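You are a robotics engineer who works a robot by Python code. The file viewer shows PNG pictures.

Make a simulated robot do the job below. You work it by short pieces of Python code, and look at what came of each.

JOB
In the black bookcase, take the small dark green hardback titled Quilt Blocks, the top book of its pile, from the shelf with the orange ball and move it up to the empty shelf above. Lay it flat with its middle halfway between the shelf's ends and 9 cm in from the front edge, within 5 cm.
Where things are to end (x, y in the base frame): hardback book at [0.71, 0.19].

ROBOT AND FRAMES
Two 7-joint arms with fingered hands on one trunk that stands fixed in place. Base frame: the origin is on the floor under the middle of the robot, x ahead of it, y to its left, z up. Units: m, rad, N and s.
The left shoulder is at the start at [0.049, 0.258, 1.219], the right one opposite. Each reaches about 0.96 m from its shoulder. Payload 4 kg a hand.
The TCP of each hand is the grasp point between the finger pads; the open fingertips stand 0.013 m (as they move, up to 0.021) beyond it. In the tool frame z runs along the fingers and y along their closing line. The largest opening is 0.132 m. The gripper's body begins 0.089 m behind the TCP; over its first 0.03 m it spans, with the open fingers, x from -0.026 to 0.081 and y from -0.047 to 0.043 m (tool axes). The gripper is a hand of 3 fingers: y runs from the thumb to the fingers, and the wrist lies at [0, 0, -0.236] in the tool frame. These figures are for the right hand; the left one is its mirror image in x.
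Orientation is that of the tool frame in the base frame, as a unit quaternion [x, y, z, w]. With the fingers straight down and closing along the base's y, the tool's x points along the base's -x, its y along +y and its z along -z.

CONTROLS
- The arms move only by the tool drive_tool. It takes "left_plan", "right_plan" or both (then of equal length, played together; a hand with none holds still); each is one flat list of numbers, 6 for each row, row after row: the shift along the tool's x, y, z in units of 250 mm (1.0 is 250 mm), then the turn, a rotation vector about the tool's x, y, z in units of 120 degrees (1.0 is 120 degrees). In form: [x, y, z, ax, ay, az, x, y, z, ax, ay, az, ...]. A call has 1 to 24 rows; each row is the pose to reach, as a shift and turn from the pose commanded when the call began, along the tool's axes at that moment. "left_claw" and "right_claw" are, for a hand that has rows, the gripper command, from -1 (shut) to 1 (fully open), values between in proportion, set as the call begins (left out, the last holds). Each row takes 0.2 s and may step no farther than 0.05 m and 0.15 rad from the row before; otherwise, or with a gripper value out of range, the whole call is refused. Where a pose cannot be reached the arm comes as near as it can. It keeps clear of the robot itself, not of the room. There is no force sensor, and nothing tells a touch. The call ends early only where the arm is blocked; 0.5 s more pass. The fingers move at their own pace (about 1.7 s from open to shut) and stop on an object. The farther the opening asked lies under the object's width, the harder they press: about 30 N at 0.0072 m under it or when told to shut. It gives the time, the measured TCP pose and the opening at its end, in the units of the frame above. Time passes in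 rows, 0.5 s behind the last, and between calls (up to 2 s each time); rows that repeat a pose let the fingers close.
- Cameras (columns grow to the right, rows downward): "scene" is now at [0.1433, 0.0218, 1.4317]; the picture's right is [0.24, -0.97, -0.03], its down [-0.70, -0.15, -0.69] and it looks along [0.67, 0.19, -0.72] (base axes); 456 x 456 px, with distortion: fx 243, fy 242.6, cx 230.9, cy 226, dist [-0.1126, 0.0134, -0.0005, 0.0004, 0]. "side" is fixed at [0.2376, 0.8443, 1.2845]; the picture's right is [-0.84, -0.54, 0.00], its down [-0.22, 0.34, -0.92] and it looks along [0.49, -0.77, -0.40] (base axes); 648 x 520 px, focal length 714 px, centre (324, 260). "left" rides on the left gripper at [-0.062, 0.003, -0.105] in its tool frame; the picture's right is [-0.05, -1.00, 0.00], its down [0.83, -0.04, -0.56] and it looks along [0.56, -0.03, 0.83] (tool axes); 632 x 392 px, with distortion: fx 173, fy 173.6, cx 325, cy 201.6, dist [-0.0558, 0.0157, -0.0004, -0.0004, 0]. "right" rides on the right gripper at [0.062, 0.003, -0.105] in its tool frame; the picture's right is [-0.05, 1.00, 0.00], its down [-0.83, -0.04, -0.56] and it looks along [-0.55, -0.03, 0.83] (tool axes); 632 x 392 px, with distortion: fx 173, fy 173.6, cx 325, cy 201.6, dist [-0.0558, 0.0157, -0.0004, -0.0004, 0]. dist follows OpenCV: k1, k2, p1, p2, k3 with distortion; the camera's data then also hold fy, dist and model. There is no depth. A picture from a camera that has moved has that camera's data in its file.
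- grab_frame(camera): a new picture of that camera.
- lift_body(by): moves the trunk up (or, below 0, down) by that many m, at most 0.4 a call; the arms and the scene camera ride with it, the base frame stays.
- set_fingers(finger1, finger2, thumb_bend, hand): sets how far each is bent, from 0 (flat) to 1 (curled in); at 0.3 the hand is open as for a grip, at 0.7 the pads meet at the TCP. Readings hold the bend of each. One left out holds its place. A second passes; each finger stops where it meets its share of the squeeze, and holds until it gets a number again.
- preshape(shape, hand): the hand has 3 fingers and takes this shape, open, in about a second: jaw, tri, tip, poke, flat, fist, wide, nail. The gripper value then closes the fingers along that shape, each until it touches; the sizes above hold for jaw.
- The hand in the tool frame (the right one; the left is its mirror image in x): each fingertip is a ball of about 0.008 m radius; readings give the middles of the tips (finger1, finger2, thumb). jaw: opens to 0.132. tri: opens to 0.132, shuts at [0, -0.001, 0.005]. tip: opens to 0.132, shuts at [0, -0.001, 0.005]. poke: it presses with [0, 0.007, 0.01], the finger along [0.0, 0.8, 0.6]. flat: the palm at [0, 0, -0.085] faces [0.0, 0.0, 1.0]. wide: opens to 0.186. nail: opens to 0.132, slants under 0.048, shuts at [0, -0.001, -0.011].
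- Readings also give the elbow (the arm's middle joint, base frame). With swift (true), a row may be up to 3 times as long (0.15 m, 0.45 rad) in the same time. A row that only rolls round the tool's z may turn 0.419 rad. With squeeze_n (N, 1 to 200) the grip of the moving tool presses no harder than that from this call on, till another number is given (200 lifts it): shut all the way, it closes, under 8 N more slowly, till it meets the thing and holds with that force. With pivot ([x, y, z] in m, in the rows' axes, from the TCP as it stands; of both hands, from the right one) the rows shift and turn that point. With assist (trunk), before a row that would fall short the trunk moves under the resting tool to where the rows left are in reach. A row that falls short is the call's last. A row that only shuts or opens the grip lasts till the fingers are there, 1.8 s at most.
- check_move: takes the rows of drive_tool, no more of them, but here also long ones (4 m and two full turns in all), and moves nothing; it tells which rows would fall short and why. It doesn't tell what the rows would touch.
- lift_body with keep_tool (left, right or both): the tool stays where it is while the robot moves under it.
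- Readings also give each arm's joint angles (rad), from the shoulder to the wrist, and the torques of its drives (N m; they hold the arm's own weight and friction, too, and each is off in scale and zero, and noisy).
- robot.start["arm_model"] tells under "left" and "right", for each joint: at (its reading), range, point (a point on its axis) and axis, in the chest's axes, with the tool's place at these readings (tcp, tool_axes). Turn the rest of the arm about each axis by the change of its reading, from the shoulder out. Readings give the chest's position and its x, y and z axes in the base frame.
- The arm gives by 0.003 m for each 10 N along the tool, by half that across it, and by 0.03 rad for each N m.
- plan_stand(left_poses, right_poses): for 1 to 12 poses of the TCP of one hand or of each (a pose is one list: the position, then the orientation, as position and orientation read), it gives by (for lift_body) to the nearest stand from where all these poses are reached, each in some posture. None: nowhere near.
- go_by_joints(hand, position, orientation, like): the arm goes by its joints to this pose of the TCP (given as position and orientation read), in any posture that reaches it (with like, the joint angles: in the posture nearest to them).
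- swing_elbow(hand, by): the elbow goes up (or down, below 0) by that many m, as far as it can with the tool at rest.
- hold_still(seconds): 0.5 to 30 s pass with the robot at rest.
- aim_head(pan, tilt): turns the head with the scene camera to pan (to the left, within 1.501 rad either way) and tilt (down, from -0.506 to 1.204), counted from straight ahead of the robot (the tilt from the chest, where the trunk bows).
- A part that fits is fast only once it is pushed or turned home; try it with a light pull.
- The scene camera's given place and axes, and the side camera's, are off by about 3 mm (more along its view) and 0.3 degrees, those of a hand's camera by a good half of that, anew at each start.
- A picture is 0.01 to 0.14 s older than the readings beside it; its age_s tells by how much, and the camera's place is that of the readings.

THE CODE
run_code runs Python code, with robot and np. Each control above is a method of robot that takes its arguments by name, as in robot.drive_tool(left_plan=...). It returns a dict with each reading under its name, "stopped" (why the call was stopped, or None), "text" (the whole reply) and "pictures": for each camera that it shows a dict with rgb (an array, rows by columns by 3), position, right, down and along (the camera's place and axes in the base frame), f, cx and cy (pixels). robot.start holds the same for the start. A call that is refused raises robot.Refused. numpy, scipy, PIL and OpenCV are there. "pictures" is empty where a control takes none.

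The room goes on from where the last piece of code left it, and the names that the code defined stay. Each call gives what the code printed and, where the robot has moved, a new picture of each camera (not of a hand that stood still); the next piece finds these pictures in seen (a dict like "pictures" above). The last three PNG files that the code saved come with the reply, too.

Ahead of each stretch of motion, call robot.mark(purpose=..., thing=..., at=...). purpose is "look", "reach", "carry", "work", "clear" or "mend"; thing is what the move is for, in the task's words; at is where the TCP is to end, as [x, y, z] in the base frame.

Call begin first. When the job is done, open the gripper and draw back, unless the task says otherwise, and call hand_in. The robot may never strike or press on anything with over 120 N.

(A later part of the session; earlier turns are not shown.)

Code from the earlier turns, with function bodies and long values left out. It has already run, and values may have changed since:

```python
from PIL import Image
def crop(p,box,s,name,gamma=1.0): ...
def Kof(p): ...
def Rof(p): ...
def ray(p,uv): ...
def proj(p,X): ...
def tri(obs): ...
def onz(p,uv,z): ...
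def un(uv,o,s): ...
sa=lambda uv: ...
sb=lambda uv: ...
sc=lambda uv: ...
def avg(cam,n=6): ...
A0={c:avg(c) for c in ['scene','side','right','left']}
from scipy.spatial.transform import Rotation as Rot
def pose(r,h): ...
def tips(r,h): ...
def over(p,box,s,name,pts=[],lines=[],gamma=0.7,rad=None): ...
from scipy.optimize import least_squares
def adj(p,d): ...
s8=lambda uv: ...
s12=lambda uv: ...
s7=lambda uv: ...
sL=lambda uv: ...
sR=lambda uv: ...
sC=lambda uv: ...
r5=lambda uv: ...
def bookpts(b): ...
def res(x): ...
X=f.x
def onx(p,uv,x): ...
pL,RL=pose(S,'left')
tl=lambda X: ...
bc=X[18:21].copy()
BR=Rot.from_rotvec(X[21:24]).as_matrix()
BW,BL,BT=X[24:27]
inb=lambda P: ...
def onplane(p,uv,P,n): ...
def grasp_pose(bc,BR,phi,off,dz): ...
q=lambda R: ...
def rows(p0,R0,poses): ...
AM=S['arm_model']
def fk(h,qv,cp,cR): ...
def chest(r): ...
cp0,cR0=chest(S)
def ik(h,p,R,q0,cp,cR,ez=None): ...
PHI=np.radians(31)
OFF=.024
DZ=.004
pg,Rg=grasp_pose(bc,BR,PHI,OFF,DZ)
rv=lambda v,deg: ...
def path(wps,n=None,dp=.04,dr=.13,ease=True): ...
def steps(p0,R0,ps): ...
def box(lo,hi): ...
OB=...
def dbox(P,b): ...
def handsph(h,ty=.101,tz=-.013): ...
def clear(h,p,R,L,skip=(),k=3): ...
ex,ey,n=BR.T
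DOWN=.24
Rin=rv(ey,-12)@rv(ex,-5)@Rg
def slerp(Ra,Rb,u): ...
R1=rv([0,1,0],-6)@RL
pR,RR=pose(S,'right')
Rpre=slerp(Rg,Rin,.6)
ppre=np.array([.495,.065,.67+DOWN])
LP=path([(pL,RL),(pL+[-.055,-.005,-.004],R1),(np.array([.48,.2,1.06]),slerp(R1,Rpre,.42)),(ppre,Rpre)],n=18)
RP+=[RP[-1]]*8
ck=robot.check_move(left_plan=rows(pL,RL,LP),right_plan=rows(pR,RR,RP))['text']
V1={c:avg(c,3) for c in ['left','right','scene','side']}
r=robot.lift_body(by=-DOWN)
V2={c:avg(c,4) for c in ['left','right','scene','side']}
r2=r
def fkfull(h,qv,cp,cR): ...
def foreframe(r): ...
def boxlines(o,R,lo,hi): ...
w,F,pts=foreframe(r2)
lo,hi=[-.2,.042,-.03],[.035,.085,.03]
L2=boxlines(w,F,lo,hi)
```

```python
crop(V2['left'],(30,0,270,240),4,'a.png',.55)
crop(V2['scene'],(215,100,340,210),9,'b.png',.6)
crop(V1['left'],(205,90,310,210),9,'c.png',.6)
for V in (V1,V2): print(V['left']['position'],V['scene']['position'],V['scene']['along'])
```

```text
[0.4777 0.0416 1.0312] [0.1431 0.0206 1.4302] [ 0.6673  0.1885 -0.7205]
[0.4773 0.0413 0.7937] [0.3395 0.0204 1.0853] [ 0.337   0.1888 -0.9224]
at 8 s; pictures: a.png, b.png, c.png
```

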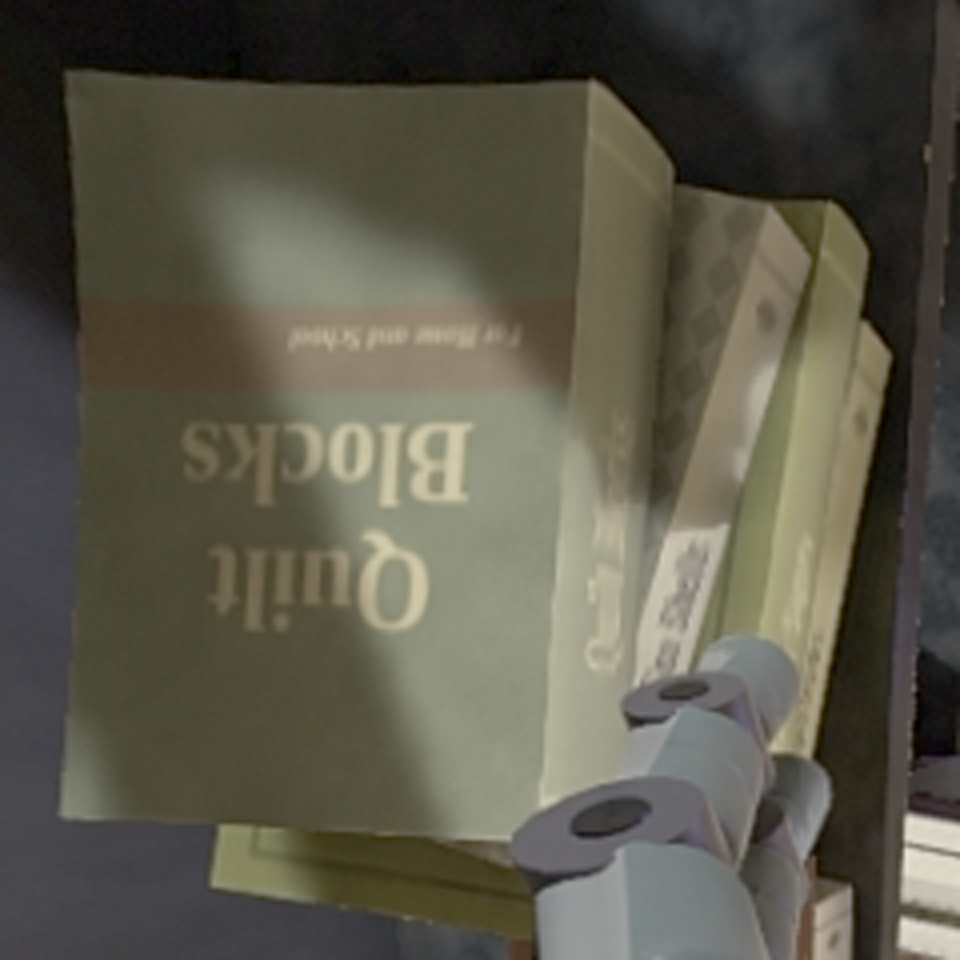

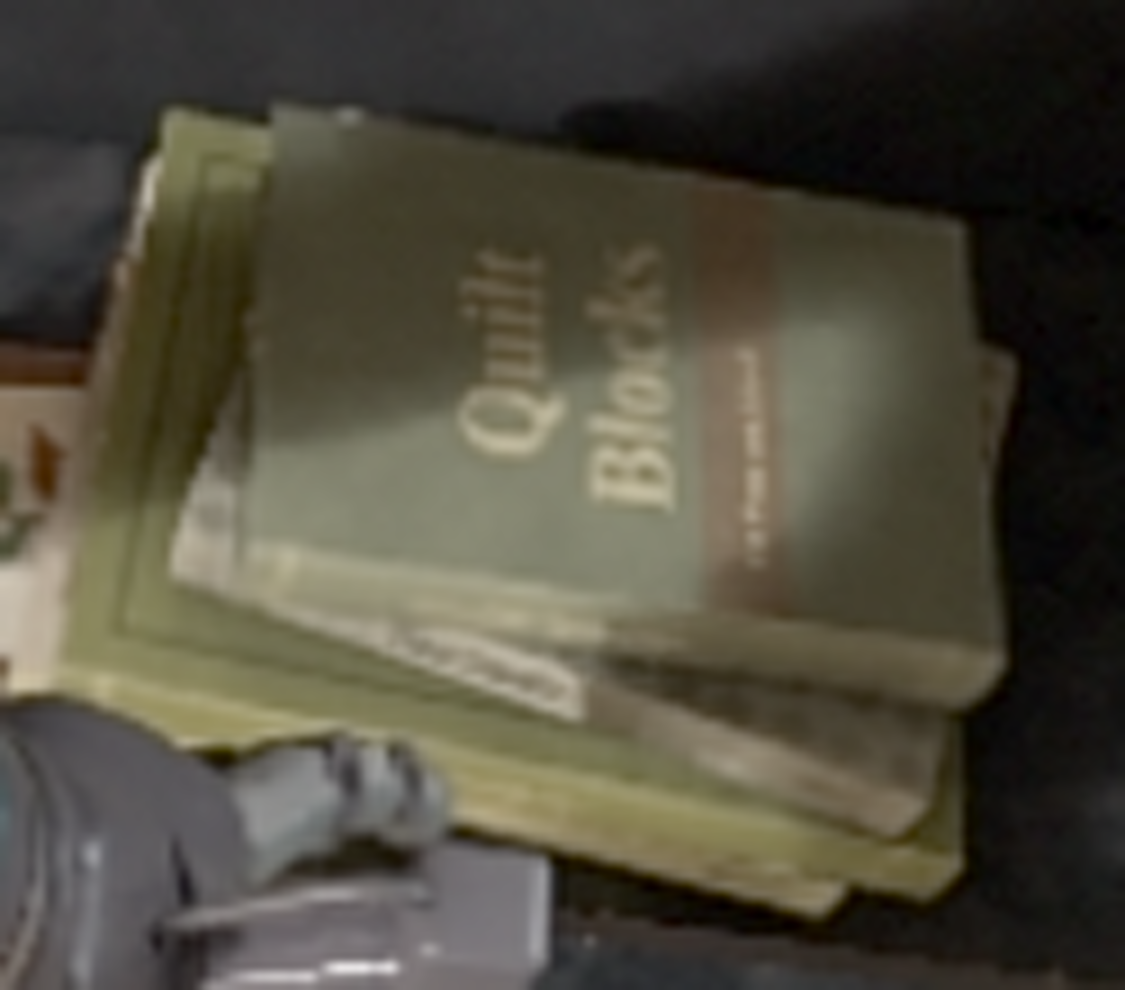

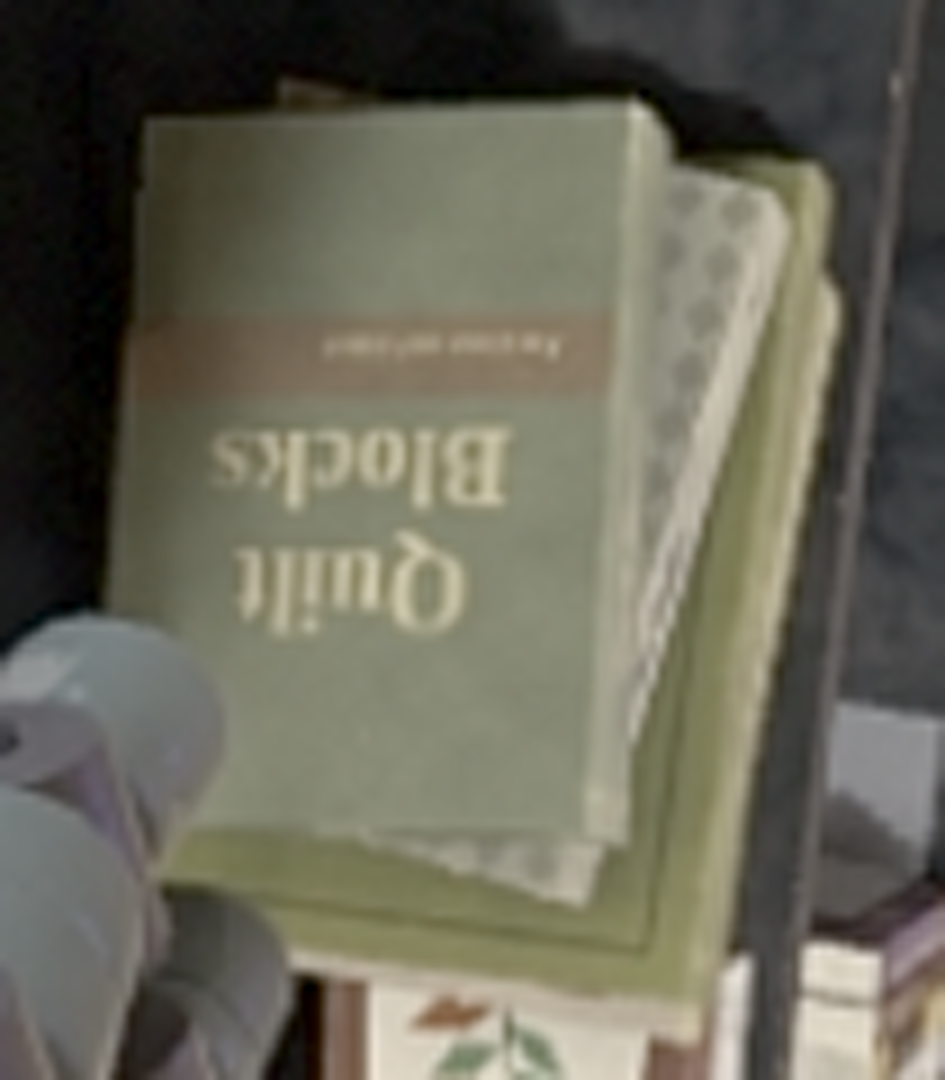

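```python
def adjloc(p,d):
    R=Rof(p);return adj(p,np.r_[R@d[:3],R@d[3:]])
l2=lambda uv:un(uv,(30,0),4);n2=lambda uv:un(uv,(215,100),9);l1=lambda uv:un(uv,(205,90),9)
VIEWS=[('left',V2['left'],{k:l2(v) for k,v in dict(A=(65,70),B=(592,79),b=(675,168),D=(60,817)).items()},.5),
       ('left',V1['left'],{k:l1(v) for k,v in dict(A=(146,119),B=(632,97),b=(671,137),C=(585,835),c=(625,845)).items()},.5),
       ('scene',V2['scene'],{k:n2(v) for k,v in dict(A=(965,222),B=(1005,655),b=(961,710),C=(247,541),D=(272,102)).items()},.5)]
def res2(x):
    r=list(res(x[:34]));B=bookpts(x[18:27]);dl=x[34:40]
    r+=list(dl[:3]/.002)+list(dl[3:]/.003)
    R0=Rof(A0['scene']);ds=np.r_[R0.T@x[6:9],R0.T@x[9:12]]
    for i,(c,p,o,s) in enumerate(VIEWS):
        e=x[40+6*i:46+6*i];r+=list(e[:3]/.001)+list(e[3:]/.002)
        pp=adjloc(p,(dl if c=='left' else ds)+e)
        for k,uv in o.items(): r+=list((proj(pp,B[k])[0]-uv)/s)
    return np.array(r)
def refit():
    global X2,bc,BR,BW,BL,BT,ex,ey,n
    f=least_squares(res2,np.r_[X,np.zeros(6+6*len(VIEWS))]);X2=f.x
    print('book',X2[18:27],'\ncase',X2[27:34],'\nleftcam',X2[34:40],'rms',np.sqrt(np.mean(f.fun**2)),np.abs(f.fun).max())
    print('sd',np.sqrt(np.diag(np.linalg.inv(f.jac.T@f.jac)))[18:27])
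    bc=X2[18:21].copy();BR=Rot.from_rotvec(X2[21:24]).as_matrix();BW,BL,BT=X2[24:27];ex,ey,n=BR.T
refit()
OB['book']=(bc,BR,np.array([BW,BL,BT])/2)
def armclear(p,R,qv,cp,cR,names=('up','mid','sL','sR','ball','piano')):
    pts,axs=fkfull('left',qv,cp,cR);w=p-.236*R[:,2];a=-axs[4];b=axs[5];c=np.cross(a,b)
    th=np.linspace(0,2*np.pi,36,endpoint=False);ring=np.outer(np.cos(th),a)+np.outer(np.sin(th),c)
    P=[w+b*s+ring*rr for s,rr in [(-.037,.036),(-.03,.043),(0,.044),(.04,.044),(.044,.035),(.07,.035),(.09,.035),(.1,.03)]]
    P+=[np.array([w-a*t+b*s+c*u for t in np.linspace(0,.25,26) for s in (.044,.07,.098) for u in (-.035,.035)])]
    P=np.vstack(P);out=[]
    for k in names:
        out.append((round(float(min(dbox(P,OB[k]).min(),dbox(pts[3],OB[k])-.08)),3),k))
    return min(out)
pg,Rg=grasp_pose(bc,BR,PHI,OFF,DZ);print(pg)
cp,cR=chest(r2);qn=np.array(r2['left_joint angles'])
for ez in [.9,.85,.8,.75]:
    qv,e,pts=ik('left',pg,Rg,qn,cp,cR,ez);print(ez,qv,pts[3],armclear(pg,Rg,qv,cp,cR))
print('dest')
for phi,off in [(31,.024),(33,.03),(35,.03)]:
  for yaw in [90,105,115]:
    BRd=rv([0,0,1],yaw);bcd=np.array([.716,.187,.953+BT/2]);pd_,Rd=grasp_pose(bcd,BRd,np.radians(phi),off,DZ)
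    o=[]
    for ez in [1.15,1.05,1.0]:
        qv,e,pts=ik('left',pd_,Rd,np.array([1.2,.6,-.9,1.5,-2.3,1.4,-.9]),cp0,cR0,ez);o.append((armclear(pd_,Rd,qv,cp0,cR0)[0],round(qv[4],2),round(qv[5],2)))
    print(phi,off,yaw,o)
```

```text
book [ 0.7263  0.0327  0.6275  0.254  -0.014   0.139   0.1392  0.191   0.0231] 
case [ 0.626   0.8942 -0.1532  0.5241  0.5357  0.9529 -0.003 ] 
leftcam [ 0.0002 -0.0015 -0.0001  0.0008  0.0001 -0.0002] rms 0.5843447756445731 2.2901835861700306
sd [0.0014 0.001  0.0018 0.0038 0.0045 0.0035 0.0007 0.001  0.0004]
[0.7228 0.0555 0.6403]
0.9 [ 2.0052  0.562  -1.6283  1.362  -1.4612  1.2095 -2.2422] [0.4731 0.4113 0.8999] (0.02, 'mid')
0.85 [ 1.8098  0.5467 -1.3326  1.3617 -1.6651  1.3626 -2.241 ] [0.4666 0.4074 0.85  ] (0.021, 'mid')
0.8 [ 1.6203  0.4862 -1.0377  1.3694 -1.8744  1.52   -2.2714] [0.457  0.3918 0.8   ] (0.02, 'mid')
0.75 [ 1.4414  0.372  -0.7378  1.3879 -2.1152  1.6876 -2.3427] [0.4434 0.3609 0.7501] (0.02, 'mid')
dest
31 0.024 90 [(-0.01, np.float64(-2.17), np.float64(1.32)), (-0.004, np.float64(-2.51), np.float64(1.55)), (0.006, np.float64(-2.74), np.float64(1.66))]
31 0.024 105 [(-0.01, np.float64(-2.28), np.float64(1.46)), (-0.009, np.float64(-2.66), np.float64(1.67)), (0.001, np.float64(-2.92), np.float64(1.75))]
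31 0.024 115 [(-0.01, np.float64(-2.34), np.float64(1.55)), (-0.01, np.float64(-2.76), np.float64(1.75)), (-0.004, np.float64(-3.06), np.float64(1.82))]
33 0.03 90 [(-0.006, np.float64(-2.2), np.float64(1.3)), (0.003, np.float64(-2.5), np.float64(1.52)), (0.015, np.float64(-2.71), np.float64(1.63))]
33 0.03 105 [(-0.009, np.float64(-2.31), np.float64(1.45)), (-0.002, np.float64(-2.66), np.float64(1.66)), (0.009, np.float64(-2.9), np.float64(1.73))]
33 0.03 115 [(-0.009, np.float64(-2.36), np.float64(1.56)), (-0.007, np.float64(-2.77), np.float64(1.75)), (0.004, np.float64(-3.04), np.float64(1.81))]
35 0.03 90 [(-0.002, np.float64(-2.23), np.float64(1.27)), (0.01, np.float64(-2.52), np.float64(1.49)), (0.022, np.float64(-2.71), np.float64(1.59))]
35 0.03 105 [(-0.008, np.float64(-2.34), np.float64(1.44)), (0.003, np.float64(-2.68), np.float64(1.63)), (0.016, np.float64(-2.9), np.float64(1.71))]
35 0.03 115 [(-0.009, np.float64(-2.39), np.float64(1.55)), (-0.004, np.float64(-2.78), np.float64(1.73)), (0.009, np.float64(-3.04), np.float64(1.79))]
at 8 s; pictures: none, as the robot has not moved
```

```python
def chest_at(u):  # u=0 low (now), 1 start height
    cp=(1-u)*np.array([.1397,0,.942])+u*np.array([.0145,0,1.2206]);return cp,rv([0,1,0],np.degrees((1-u)*.518+u*.121))
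for phi,off in [(33,.03),(36,.03),(38,.035)]:
 for u in [.5,1]:
  cpu,cRu=chest_at(u)
  for yaw in [60,70,80,90]:
    BRd=rv([0,0,1],yaw);bcd=np.array([.712,.19,.953+BT/2]);pd_,Rd=grasp_pose(bcd,BRd,np.radians(phi),off,DZ)
    o=[]
    for ez in (np.array([1.1,1.05,1.0,.97]) if u==1 else np.array([1.05,1.0,.95,.91])):
        qv,e,pts=ik('left',pd_,Rd,np.array([1.2,.6,-.9,1.5,-2.3,1.4,-.9]),cpu,cRu,ez);o.append('%.3f(%.2f %.2f %.2f)'%(armclear(pd_,Rd,qv,cpu,cRu)[0],qv[1],qv[4],qv[5]))
    print(phi,off,u,yaw,*o)
```

```text
33 0.03 0.5 60 0.005(0.97 -1.72 1.35) 0.007(0.87 -1.87 1.50) 0.010(0.73 -2.04 1.67) 0.015(0.56 -2.21 1.81)
33 0.03 0.5 70 -0.001(0.94 -1.84 1.41) 0.001(0.84 -1.98 1.56) 0.005(0.70 -2.14 1.71) 0.011(0.55 -2.31 1.84)
33 0.03 0.5 80 -0.003(0.89 -1.94 1.50) -0.000(0.80 -2.08 1.64) 0.004(0.66 -2.25 1.78) 0.012(0.51 -2.42 1.90)
33 0.03 0.5 90 -0.004(0.83 -2.04 1.60) -0.001(0.74 -2.19 1.73) 0.004(0.61 -2.36 1.87) 0.012(0.46 -2.55 1.97)
33 0.03 1 60 0.013(0.80 -1.97 1.22) 0.017(0.67 -2.15 1.36) 0.020(0.48 -2.37 1.53) 0.025(0.29 -2.57 1.64)
33 0.03 1 70 0.005(0.79 -2.10 1.26) 0.012(0.66 -2.26 1.39) 0.022(0.48 -2.46 1.53) 0.029(0.31 -2.64 1.63)
33 0.03 1 80 0.002(0.75 -2.22 1.33) 0.009(0.64 -2.38 1.45) 0.020(0.46 -2.57 1.57) 0.031(0.30 -2.74 1.64)
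33 0.03 1 90 -0.000(0.71 -2.33 1.41) 0.007(0.60 -2.49 1.52) 0.018(0.43 -2.69 1.63) 0.029(0.27 -2.86 1.69)
36 0.03 0.5 60 0.012(1.01 -1.72 1.28) 0.014(0.91 -1.86 1.43) 0.017(0.77 -2.02 1.59) 0.022(0.61 -2.17 1.73)
36 0.03 0.5 70 0.006(0.97 -1.85 1.35) 0.009(0.88 -1.98 1.49) 0.015(0.74 -2.13 1.64) 0.021(0.59 -2.28 1.77)
36 0.03 0.5 80 0.005(0.92 -1.97 1.45) 0.008(0.83 -2.10 1.58) 0.014(0.70 -2.25 1.72) 0.022(0.56 -2.40 1.84)
36 0.03 0.5 90 0.004(0.85 -2.07 1.56) 0.008(0.77 -2.21 1.69) 0.014(0.64 -2.37 1.82) 0.023(0.50 -2.54 1.92)
36 0.03 1 60 0.022(0.84 -1.97 1.14) 0.027(0.71 -2.13 1.29) 0.031(0.52 -2.32 1.45) 0.035(0.35 -2.49 1.56)
36 0.03 1 70 0.015(0.82 -2.11 1.19) 0.022(0.70 -2.26 1.32) 0.031(0.52 -2.44 1.46) 0.040(0.37 -2.58 1.55)
36 0.03 1 80 0.012(0.78 -2.25 1.27) 0.019(0.67 -2.39 1.39) 0.030(0.50 -2.56 1.50) 0.039(0.35 -2.70 1.58)
36 0.03 1 90 0.009(0.73 -2.36 1.37) 0.016(0.62 -2.51 1.48) 0.028(0.46 -2.69 1.57) 0.038(0.32 -2.83 1.63)
38 0.035 0.5 60 0.019(1.05 -1.72 1.23) 0.021(0.95 -1.85 1.38) 0.025(0.81 -1.99 1.54) 0.030(0.66 -2.14 1.68)
38 0.035 0.5 70 0.015(1.01 -1.86 1.31) 0.018(0.92 -1.98 1.45) 0.024(0.78 -2.12 1.60) 0.030(0.64 -2.26 1.72)
38 0.035 0.5 80 0.015(0.95 -1.98 1.42) 0.019(0.86 -2.11 1.55) 0.025(0.73 -2.25 1.69) 0.032(0.59 -2.39 1.80)
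38 0.035 0.5 90 0.015(0.87 -2.09 1.54) 0.019(0.79 -2.22 1.67) 0.025(0.67 -2.37 1.79) 0.033(0.53 -2.52 1.89)
38 0.035 1 60 0.029(0.87 -1.96 1.10) 0.035(0.74 -2.11 1.24) 0.041(0.56 -2.29 1.40) 0.044(0.40 -2.44 1.50)
38 0.035 1 70 0.024(0.85 -2.12 1.15) 0.031(0.73 -2.25 1.28) 0.040(0.56 -2.41 1.41) 0.050(0.41 -2.54 1.50)
38 0.035 1 80 0.022(0.81 -2.26 1.24) 0.029(0.70 -2.39 1.35) 0.040(0.54 -2.55 1.46) 0.048(0.40 -2.67 1.53)
38 0.035 1 90 0.020(0.75 -2.38 1.35) 0.027(0.65 -2.52 1.45) 0.038(0.50 -2.68 1.54) 0.047(0.36 -2.81 1.59)
at 8 s; pictures: none, as the robot has not moved
```

```python
PHI=np.radians(37);OFF=.031;DZ=.0045
robot.mark(purpose='reach',thing='hardback book Quilt Blocks',at=[float(v) for v in grasp_pose(bc,BR,PHI,OFF,DZ)[0]])
r=robot.preshape(shape='wide',hand='left');print(r['text'])
pg,Rg=grasp_pose(bc,BR,PHI,OFF,DZ);Rg=rv(ey,-1)@Rg
p0,R0=pose(r,'left');cp,cR=chest(r)
Rin=rv(ey,-10)@Rg
AP=path([(p0,R0),(pg-.15*ex+.022*n,Rin),(pg-.03*ex+.018*n,Rin),(pg-.004*ex+.011*n,slerp(Rin,Rg,.5)),(pg+.004*n,Rg)],n=14)
print(steps(p0,R0,AP))
qv=np.array(r['left_joint angles'])
for p,R in AP:
    qv,e,pts=ik('left',p,R,qv,cp,cR)
    print(p,clear('left',p,R,handsph('left'),k=2),armclear(p,R,qv,cp,cR),pts[3])
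print(robot.check_move(left_plan=rows(p0,R0,AP))['text'])
```

```text
time: 9.2
left_position: [0.4924, 0.0648, 0.6714]
left_orientation: [0.667, 0.721, -0.058, 0.178]
left_finger_gap: 0.186
left_shape: wide
left_bend: [0.01, 0.01, 0.0]
left_fingertips: [[-0.0112, 0.1031, -0.0118], [0.0116, 0.1027, -0.0121], [0.0, -0.1015, -0.0148]]
left_joint angles: [1.501, 0.864, -1.044, 2.297, -1.904, 1.485, -1.775]
left_joint torques: [10.63, 1.33, 4.9, 2.33, 0.8, -0.12, -0.31]
left_elbow: [0.3816, 0.4994, 0.8044]
right_position: [0.4772, -0.2103, 0.8334]
right_orientation: [0.001, 1.0, 0.001, -0.001]
right_finger_gap: 0.1318
right_shape: jaw
right_bend: [0.3, 0.3, 0.3]
right_fingertips: [[0.0124, 0.0739, 0.0053], [-0.0122, 0.0748, 0.0049], [-0.0006, -0.075, 0.0042]]
right_joint angles: [1.857, 1.026, -0.777, 2.508, 1.998, -2.007, -0.042]
right_joint torques: [9.31, 2.64, 6.5, -4.53, -0.64, -0.04, -0.11]
right_elbow: [0.3631, -0.5359, 0.9026]
trunk travel left (down, up): [-0.01, 0.452]
chest position: [0.1399, -0.0005, 0.9412]
chest axes: [[0.8679, 0.0001, -0.4967], [0.0, 1.0, 0.0003], [0.4967, -0.0002, 0.8679]]
head pan, tilt: [0.246, 0.688]
(np.float64(0.021130469259521317), 0.07842665234107461)
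[0.5019 0.0595 0.6693] [(0.054, 'book', 'fing'), (0.075, 'b2', 'fing')] (0.068, 'mid') [0.3829 0.4932 0.8014]
[0.5174 0.0515 0.6659] [(0.044, 'book', 'fing'), (0.065, 'b2', 'fing')] (0.058, 'mid') [0.3881 0.4866 0.7983]
[0.5365 0.0435 0.6623] [(0.035, 'book', 'fing'), (0.057, 'b2', 'fing')] (0.047, 'mid') [0.3938 0.4794 0.7953]
[0.5559 0.0382 0.6598] [(0.032, 'book', 'fing'), (0.055, 'b2', 'fing')] (0.037, 'mid') [0.3989 0.4731 0.7935]
[0.5756 0.0366 0.659 ] [(0.032, 'book', 'fing'), (0.055, 'b2', 'fing')] (0.028, 'mid') [0.4036 0.4679 0.7933]
[0.5957 0.0376 0.6589] [(0.031, 'book', 'fing'), (0.054, 'b2', 'fing')] (0.023, 'mid') [0.408  0.4633 0.7939]
[0.6162 0.04   0.6589] [(0.031, 'book', 'fing'), (0.04, 'mid', 'wrist')] (0.025, 'mid') [0.4121 0.4591 0.7948]
[0.6368 0.0434 0.6589] [(0.027, 'mid', 'wrist'), (0.03, 'book', 'fing')] (0.018, 'mid') [0.4162 0.4547 0.7959]
[0.6574 0.0472 0.6589] [(0.018, 'mid', 'wrist'), (0.029, 'book', 'fing')] (0.019, 'mid') [0.4205 0.45   0.7971]
[0.6779 0.0512 0.6589] [(0.015, 'mid', 'wrist'), (0.028, 'book', 'fing')] (0.018, 'mid') [0.4252 0.4447 0.7984]
[0.6986 0.055  0.6583] [(0.015, 'mid', 'wrist'), (0.027, 'book', 'fing')] (0.017, 'mid') [0.4308 0.4377 0.7996]
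[0.7177 0.0591 0.653 ] [(0.018, 'book', 'fing'), (0.018, 'mid', 'wrist')] (0.018, 'mid') [0.4396 0.4242 0.7994]
[0.7211 0.0608 0.6489] [(0.014, 'book', 'fing'), (0.021, 'mid', 'wrist')] (0.02, 'mid') [0.4427 0.4183 0.7985]
[0.7218 0.0614 0.6463] [(0.011, 'book', 'fing'), (0.021, 'b2', 'fing')] (0.021, 'mid') [0.4443 0.415  0.7977]
every row is in reach
left fingertips at the last pose, as now bent (base frame): [[0.823, 0.068, 0.667], [0.821, 0.09, 0.658], [0.619, 0.053, 0.655]]
at 9 s; pictures: scene, left, side
```

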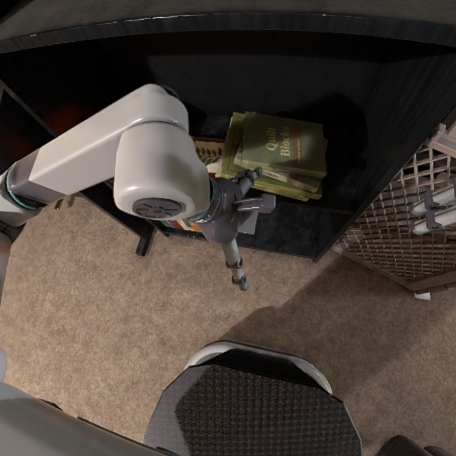

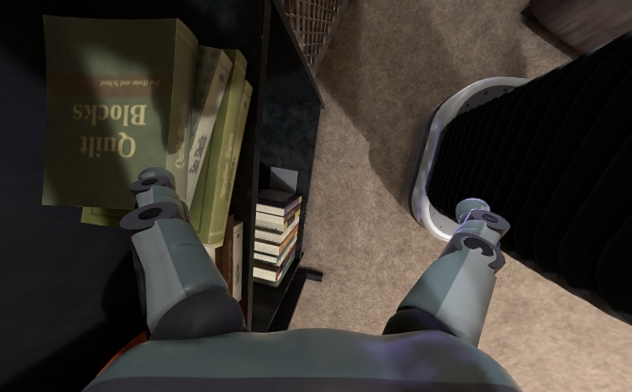

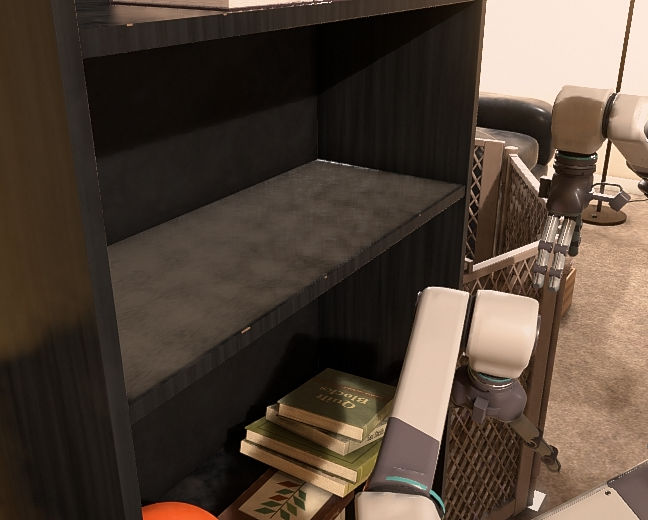

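```python
def cmdpos(r):
    ck=robot.check_move(left_plan=[0.]*6);T=np.array(ck['left fingertips at the last pose, as now bent (base frame)'])
    p,R=pose(r,'left');return p+(T-tips(r,'left')).mean(0)
pc=cmdpos(r);print('commanded',pc,'measured',p0)
AP=path([(pc,R0),(pg-.15*ex+.016*n,Rin),(pg-.03*ex+.012*n,Rin),(pg-.004*ex+.008*n,slerp(Rin,Rg,.5)),(pg+.003*n,Rg)],n=13)
print(steps(pc,R0,AP))
robot.mark(purpose='reach',thing='hardback book Quilt Blocks',at=[float(v) for v in AP[-1][0]])
r=robot.drive_tool(left_plan=rows(pc,R0,AP));print(r['text']);print(AP[-1][0],q(Rg))
```

```text
commanded [0.4922 0.0648 0.6714] measured [0.4924 0.0648 0.6714]
(np.float64(0.023642999821262074), 0.07413926757972818)
time: 12.1
left_position: [0.7221, 0.0609, 0.6454]
left_orientation: [0.651, 0.733, -0.114, 0.163]
left_finger_gap: 0.186
left_shape: wide
left_bend: [0.01, 0.01, 0.0]
left_fingertips: [[-0.0121, 0.1036, -0.0126], [0.0117, 0.1026, -0.0139], [0.0, -0.1015, -0.0148]]
left_joint angles: [1.6, 0.571, -1.033, 1.445, -1.787, 1.421, -2.295]
left_joint torques: [16.25, 0.98, 6.29, 5.3, 1.12, -0.15, -0.23]
left_elbow: [0.4427, 0.4191, 0.7958]
right_position: [0.4773, -0.2104, 0.8329]
right_orientation: [0.001, 1.0, 0.001, -0.001]
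right_finger_gap: 0.1318
right_shape: jaw
right_bend: [0.3, 0.3, 0.3]
right_fingertips: [[0.0124, 0.0739, 0.0053], [-0.0122, 0.0748, 0.0049], [-0.0006, -0.075, 0.0042]]
right_joint angles: [1.857, 1.028, -0.777, 2.51, 2.0, -2.007, -0.042]
right_joint torques: [8.78, 3.0, 7.13, -4.28, -0.61, -0.03, -0.14]
right_elbow: [0.366, -0.5375, 0.9004]
left joints allow a turn about the tool's z of: [0.698, -5.411]
trunk travel left (down, up): [-0.01, 0.452]
chest position: [0.1419, -0.0004, 0.9415]
chest axes: [[0.8675, 0.0002, -0.4974], [0.0, 1.0, 0.0004], [0.4974, -0.0003, 0.8675]]
head pan, tilt: [0.246, 0.688]
[0.7218 0.0617 0.6453] [ 0.6498  0.7342 -0.1109  0.1625]
at 12 s; pictures: scene, left, side
```

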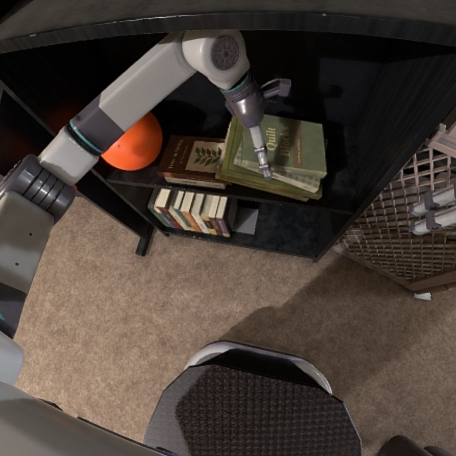

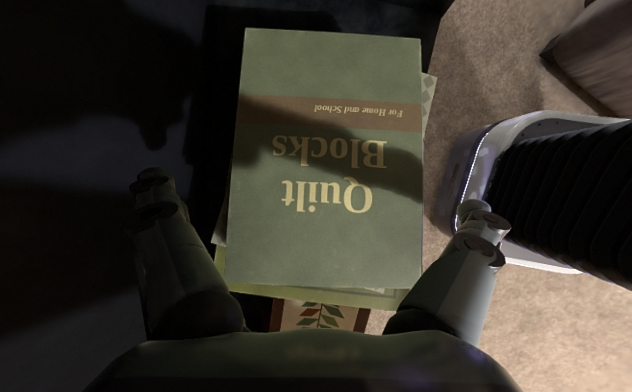

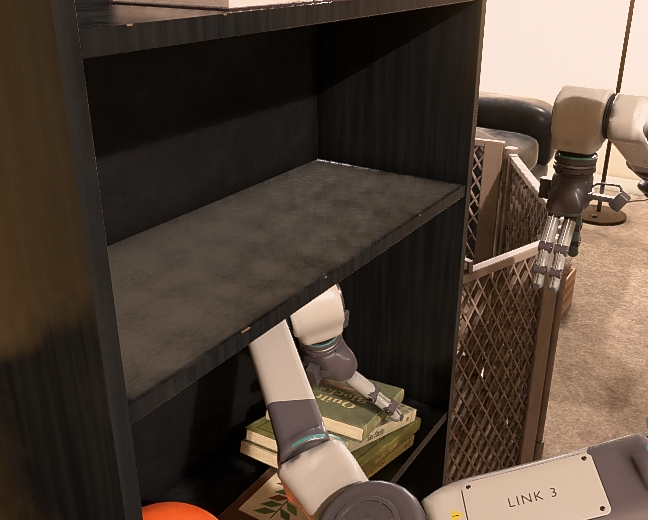

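```python
V3={c:avg(c,4) for c in ['left','scene','side']};r3=r
Lc=adjloc(V3['left'],X2[34:40])
hb=np.array([BW,BL,BT])/2
over(Lc,(190,10,470,310),3.5,'a.png',[],[],gamma=.6)
over(adj(V3['side'],X2[:6]),(300,330,440,470),7,'b.png',tips(r,'left')[2:],boxlines(bc,BR,-hb,hb),rad=.008)
B=bookpts(X2[18:27])
for k in 'ABCD':print(k,(proj(Lc,B[k])[0]-[190,10]+.5)*3.5-.5)
over(Lc,(100,140,540,300),3,'c.png',tips(r,'left'),[],gamma=.45,rad=.008)
```

```text
A [179.0129  53.7906]
B [806.5673  88.488 ]
C [811.1498 980.5275]
D [101.7749 956.274 ]
at 12 s; pictures: a.png, b.png, c.png
```

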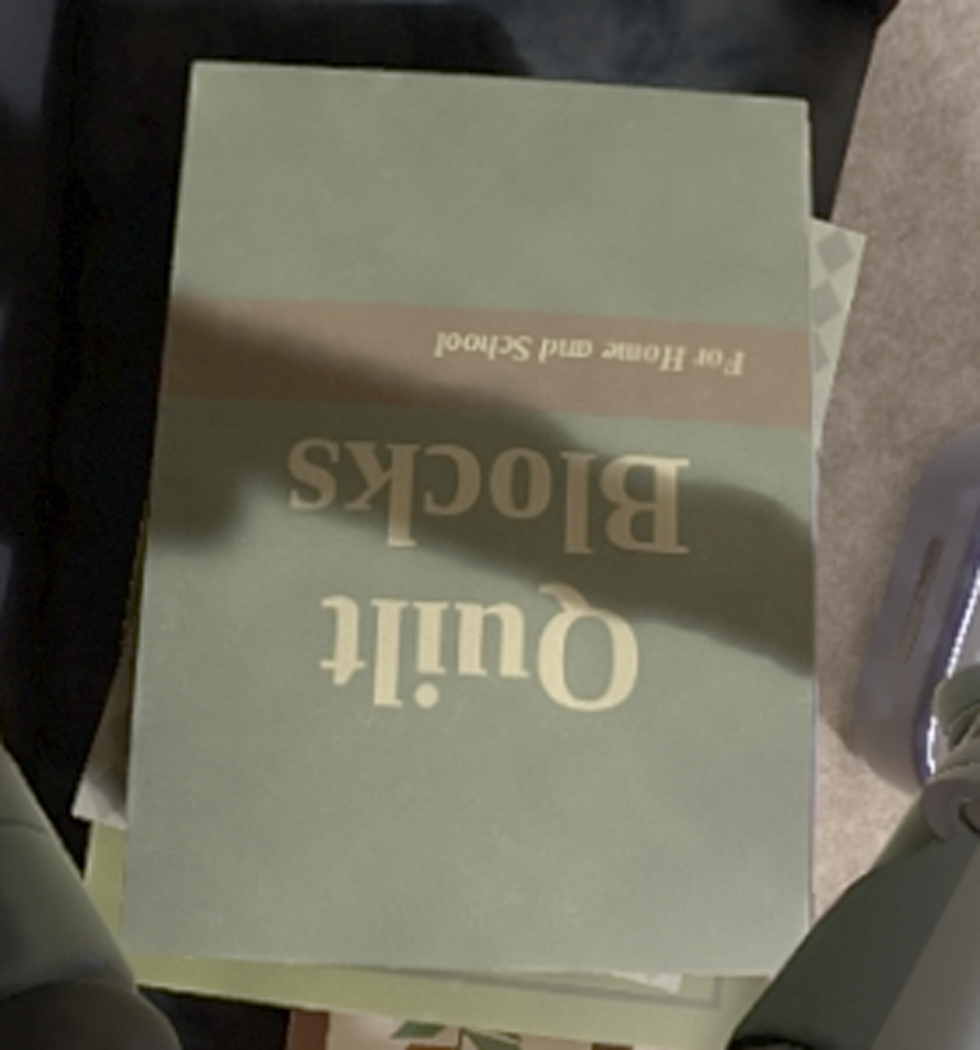

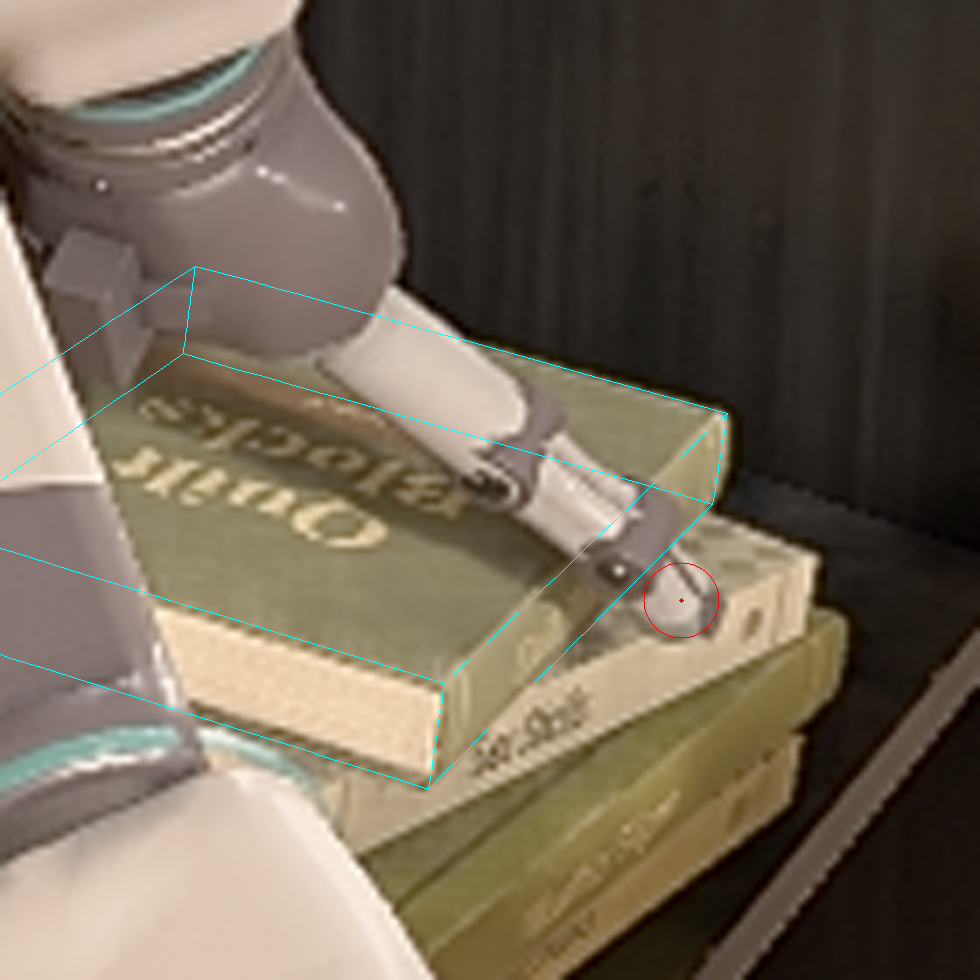

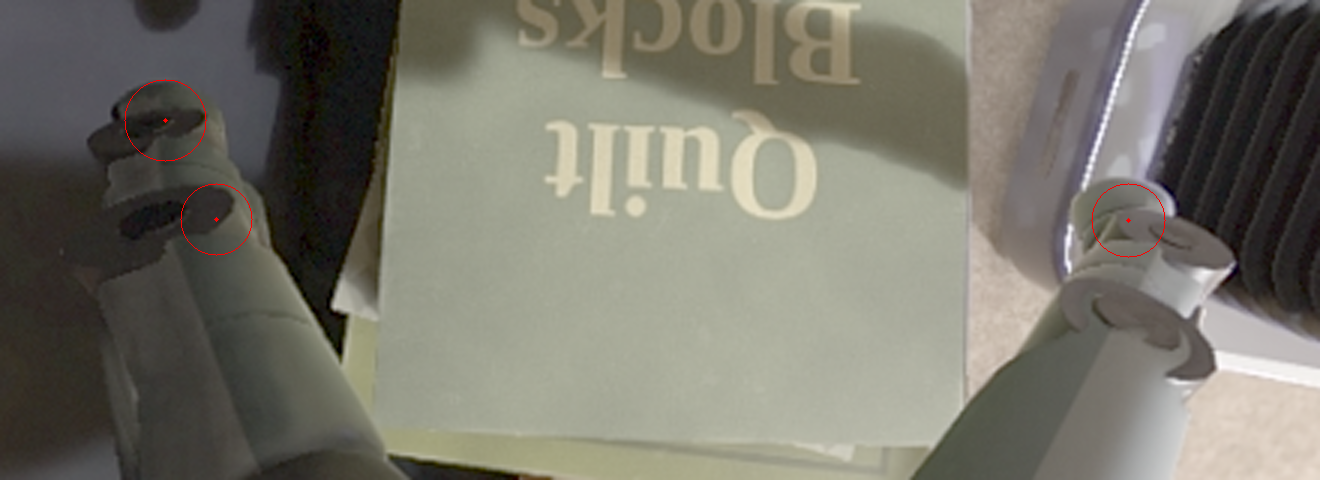

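```python
l3=lambda uv:un(uv,(190,10),3.5)
VIEWS.append(('left',V3['left'],{k:l3(v) for k,v in dict(A=(193,61),B=(805,100),C=(806,975),D=(120,954)).items()},.4))
refit()
p0,R0=pose(r,'left')
print('tcp in book',inb(p0),'\ntool axes in book',BR.T@R0)
for t in [[-.012,.0775,.003],[.012,.0775,.003],[0,-.0775,.002]]: print(inb(p0+R0@t)+[0,0,BT/2])
print('view err',X2[40:].reshape(-1,6))
```

```text
book [ 0.7258  0.0327  0.6278  0.2545 -0.0175  0.1398  0.1382  0.1916  0.0231] 
case [ 0.6257  0.8937 -0.1533  0.524   0.5358  0.9529 -0.0032] 
leftcam [-0.0003 -0.0018 -0.0018 -0.0006  0.002  -0.001 ] rms 0.6318227976276201 2.276080421978776
sd [0.0012 0.001  0.0015 0.0028 0.003  0.0024 0.0005 0.0007 0.0004]
tcp in book [0.0008 0.032  0.01  ] 
tool axes in book [[ 0.0119  0.9999  0.006 ]
 [ 0.7956 -0.0059 -0.6058]
 [-0.6058  0.012  -0.7956]]
[0.0781 0.0201 0.0273]
[0.0784 0.0392 0.0128]
[-0.0767  0.0312  0.019 ]
view err [[ 0.0005 -0.0004  0.0003  0.0018  0.0004  0.0004]
 [ 0.0003  0.0002  0.0004 -0.0006  0.0001  0.0001]
 [ 0.0002 -0.0003 -0.      0.0006  0.0007 -0.001 ]
 [-0.0008 -0.0002 -0.0011 -0.0015  0.0004 -0.001 ]]
at 12 s; pictures: none, as the robot has not moved
```

```python
pc=AP[-1][0];Rc=Rg
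tg=pc-.0047*n-.0008*ex
robot.mark(purpose='reach',thing='hardback book Quilt Blocks',at=[float(v) for v in tg])
r=robot.drive_tool(left_plan=rows(pc,Rc,[(tg,Rc)]*4),left_claw=-1);print(r['text'])
pc=tg
for t in tips(r,'left'):print(inb(t)+[0,0,BT/2])
```

```text
time: 13.4
left_position: [0.7203, 0.0618, 0.6408]
left_orientation: [0.65, 0.733, -0.113, 0.164]
left_finger_gap: 0.1578
left_shape: wide
left_bend: [0.19, 0.19, 0.12]
left_fingertips: [[-0.0119, 0.0863, -0.0018], [0.0122, 0.0856, -0.0023], [-0.0003, -0.0879, -0.0031]]
left_joint angles: [1.592, 0.578, -1.037, 1.452, -1.789, 1.412, -2.297]
left_joint torques: [16.02, 0.68, 6.32, 4.54, 1.25, -0.06, -0.27]
left_elbow: [0.4425, 0.4219, 0.7973]
right_position: [0.4785, -0.2091, 0.8309]
right_orientation: [0.001, 1.0, 0.001, -0.001]
right_finger_gap: 0.1318
right_shape: jaw
right_bend: [0.3, 0.3, 0.3]
right_fingertips: [[0.0124, 0.0739, 0.0053], [-0.0122, 0.0748, 0.0049], [-0.0006, -0.075, 0.0042]]
right_joint angles: [1.857, 1.028, -0.777, 2.51, 2.0, -2.007, -0.042]
right_joint torques: [9.63, 1.74, 7.48, -4.35, -0.62, -0.08, -0.07]
right_elbow: [0.366, -0.5375, 0.9004]
left joints allow a turn about the tool's z of: [0.698, -5.411]
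trunk travel left (down, up): [-0.01, 0.452]
chest position: [0.1419, -0.0004, 0.9415]
chest axes: [[0.8676, 0.0002, -0.4973], [0.0, 1.0, 0.0004], [0.4973, -0.0004, 0.8676]]
head pan, tilt: [0.246, 0.688]
[0.0851 0.0233 0.0266]
[0.0847 0.0427 0.0124]
[-0.089   0.0339  0.0182]
at 13 s; pictures: scene, left, side
```

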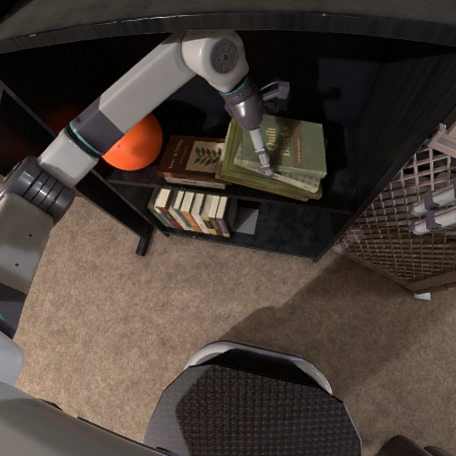

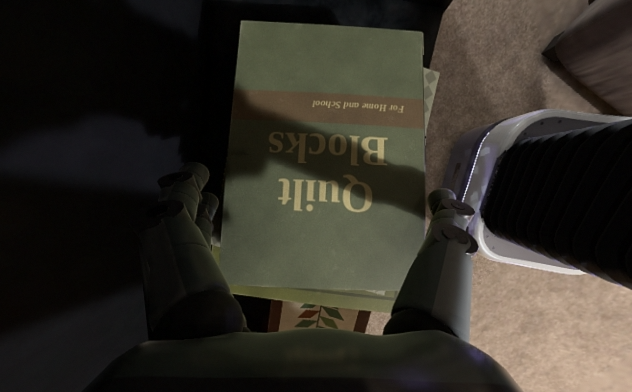

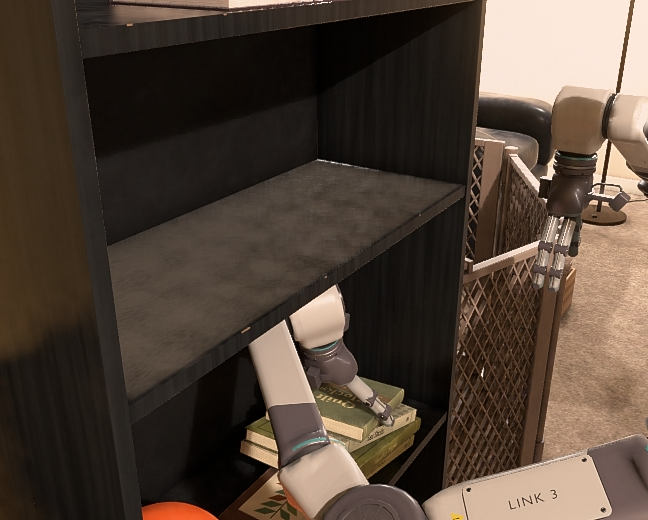

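```python
r=robot.hold_still(seconds=0.6);print(r['text'])
for t in tips(r,'left'):print(inb(t)+[0,0,BT/2])
V4={c:avg(c,3) for c in ['left','side','scene']}
over(adj(V4['side'],X2[:6]),(300,330,440,470),7,'b.png',[],[],rad=.008)
over(adjloc(V4['left'],X2[34:40]),(100,140,540,300),3,'c.png',tips(r,'left'),[],gamma=.45,rad=.008)
```

```text
time: 14.4
left_position: [0.7205, 0.0619, 0.6409]
left_orientation: [0.65, 0.733, -0.113, 0.164]
left_finger_gap: 0.1405
left_shape: wide
left_bend: [0.3, 0.24, 0.22]
left_fingertips: [[-0.012, 0.0734, 0.0053], [0.0124, 0.0816, 0.0019], [0.0004, -0.0837, -0.0011]]
left_joint angles: [1.592, 0.578, -1.037, 1.452, -1.789, 1.412, -2.297]
left_joint torques: [15.74, 0.44, 5.72, 4.27, 1.42, 0.15, -0.27]
left_elbow: [0.4381, 0.4199, 0.7968]
right_position: [0.4785, -0.209, 0.8308]
right_orientation: [0.001, 1.0, 0.001, -0.001]
right_finger_gap: 0.1318
right_shape: jaw
right_bend: [0.3, 0.3, 0.3]
right_fingertips: [[0.0124, 0.0739, 0.0053], [-0.0122, 0.0748, 0.0049], [-0.0006, -0.075, 0.0042]]
right_joint angles: [1.857, 1.028, -0.777, 2.51, 1.998, -2.007, -0.042]
right_joint torques: [9.61, 2.84, 7.06, -4.76, -0.62, -0.08, -0.16]
right_elbow: [0.366, -0.5375, 0.9004]
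trunk travel left (down, up): [-0.01, 0.452]
chest position: [0.1419, -0.0004, 0.9415]
chest axes: [[0.8676, 0.0002, -0.4973], [0.0, 1.0, 0.0004], [0.4973, -0.0004, 0.8676]]
head pan, tilt: [0.246, 0.688]
[0.0725 0.019  0.021 ]
[0.0809 0.0405 0.009 ]
[-0.0845  0.0333  0.0163]
at 14 s; pictures: scene, left, side, b.png, c.png
```

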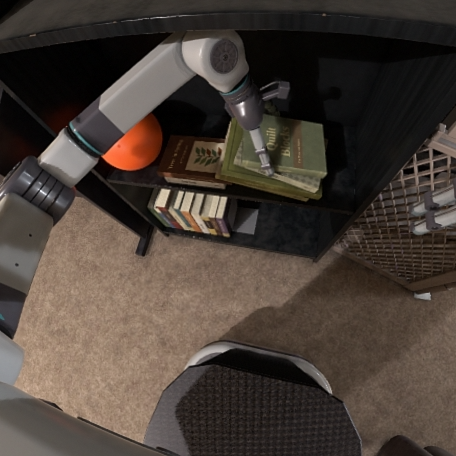

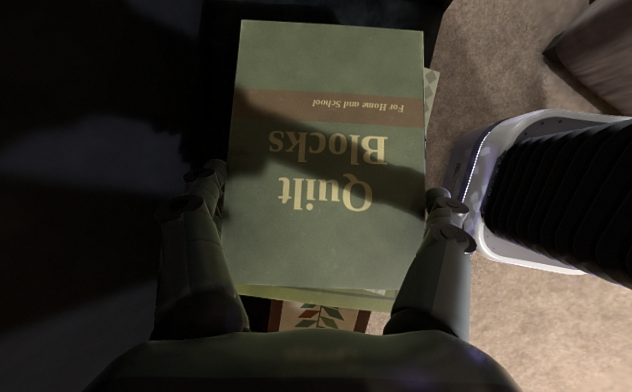

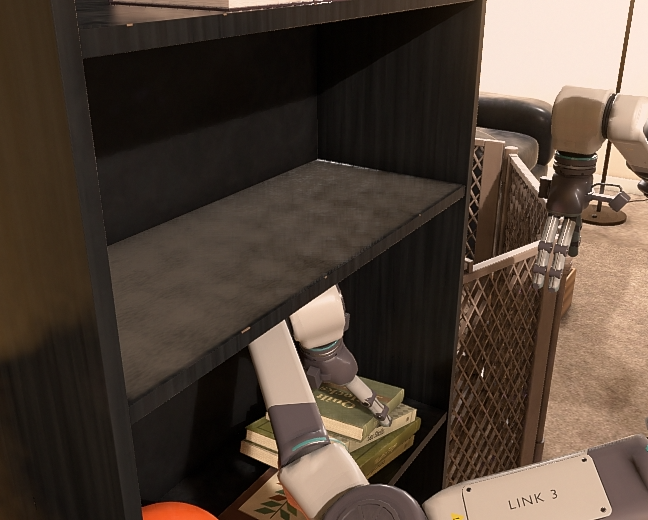

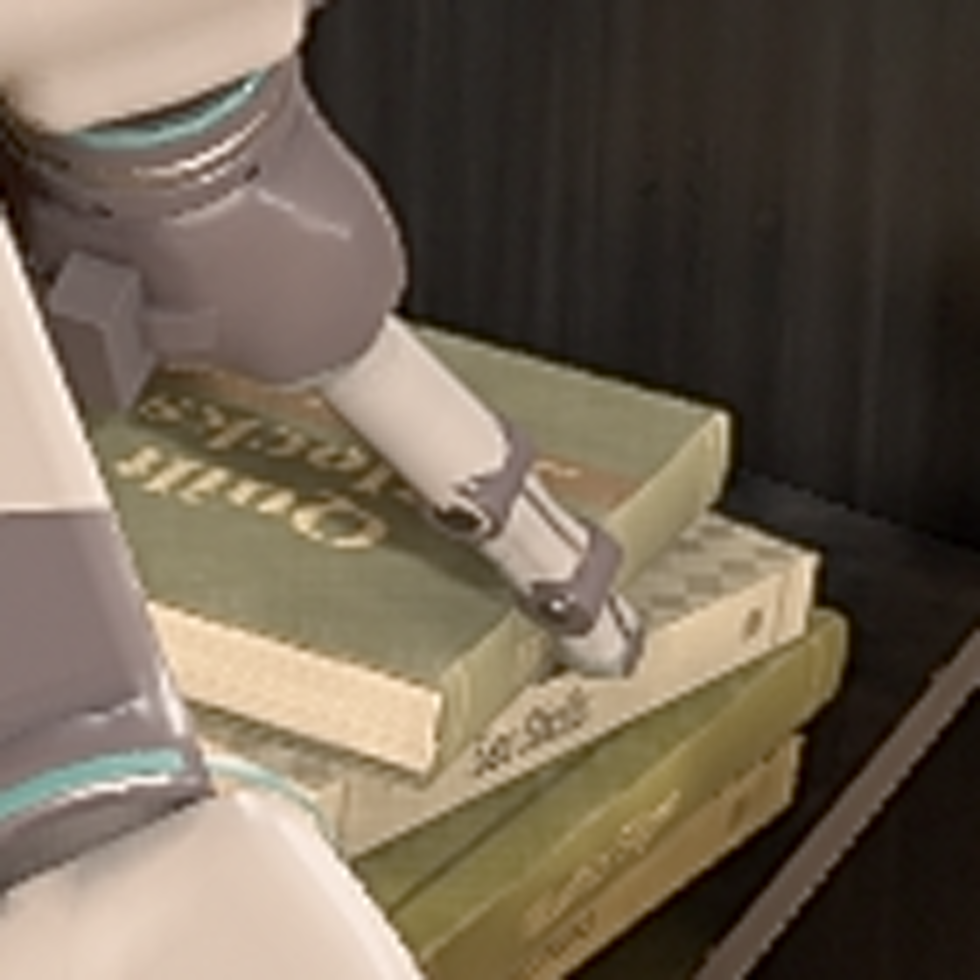

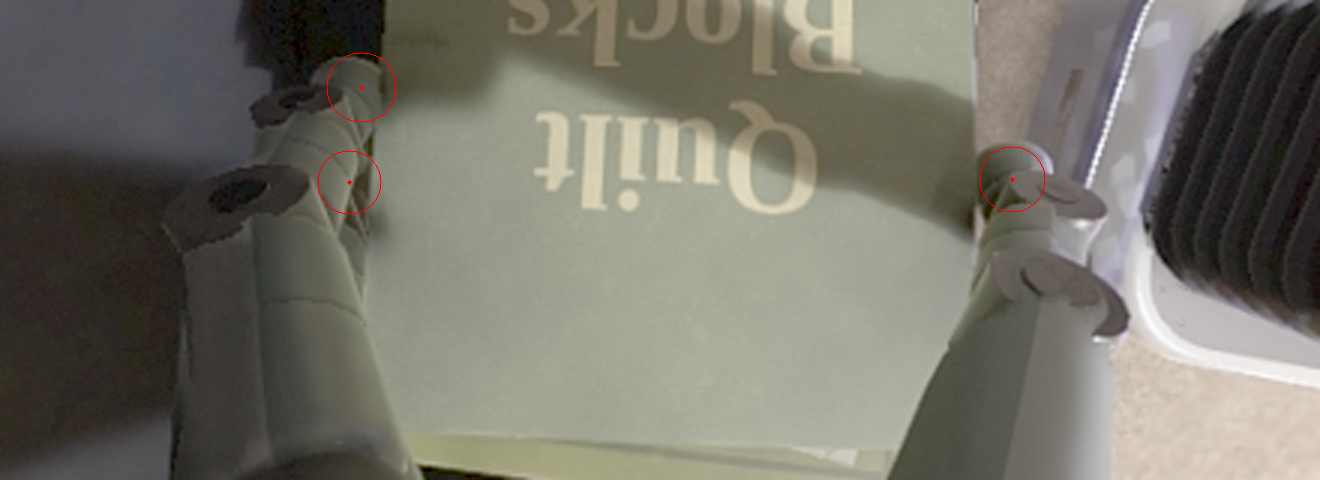

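```python
g=robot.grab_frame(camera='left');print(g['text'])
V5={c:avg(c,5) for c in ['left','side','scene']}
c1=over(V5['left'],(170,140,260,260),7,None,[],[],gamma=.4)
c2=over(V5['left'],(400,140,490,260),7,None,[],[],gamma=.5)
Image.fromarray(np.hstack([c1,c2])).save('a.png')
over(V5['side'],(345,385,415,445),14,'b.png',[],[],gamma=.7)
over(V5['scene'],(220,95,330,205),9,'c.png',[],[],gamma=.5)
```

```text
taken
at 14 s; pictures: a.png, b.png, c.png
```

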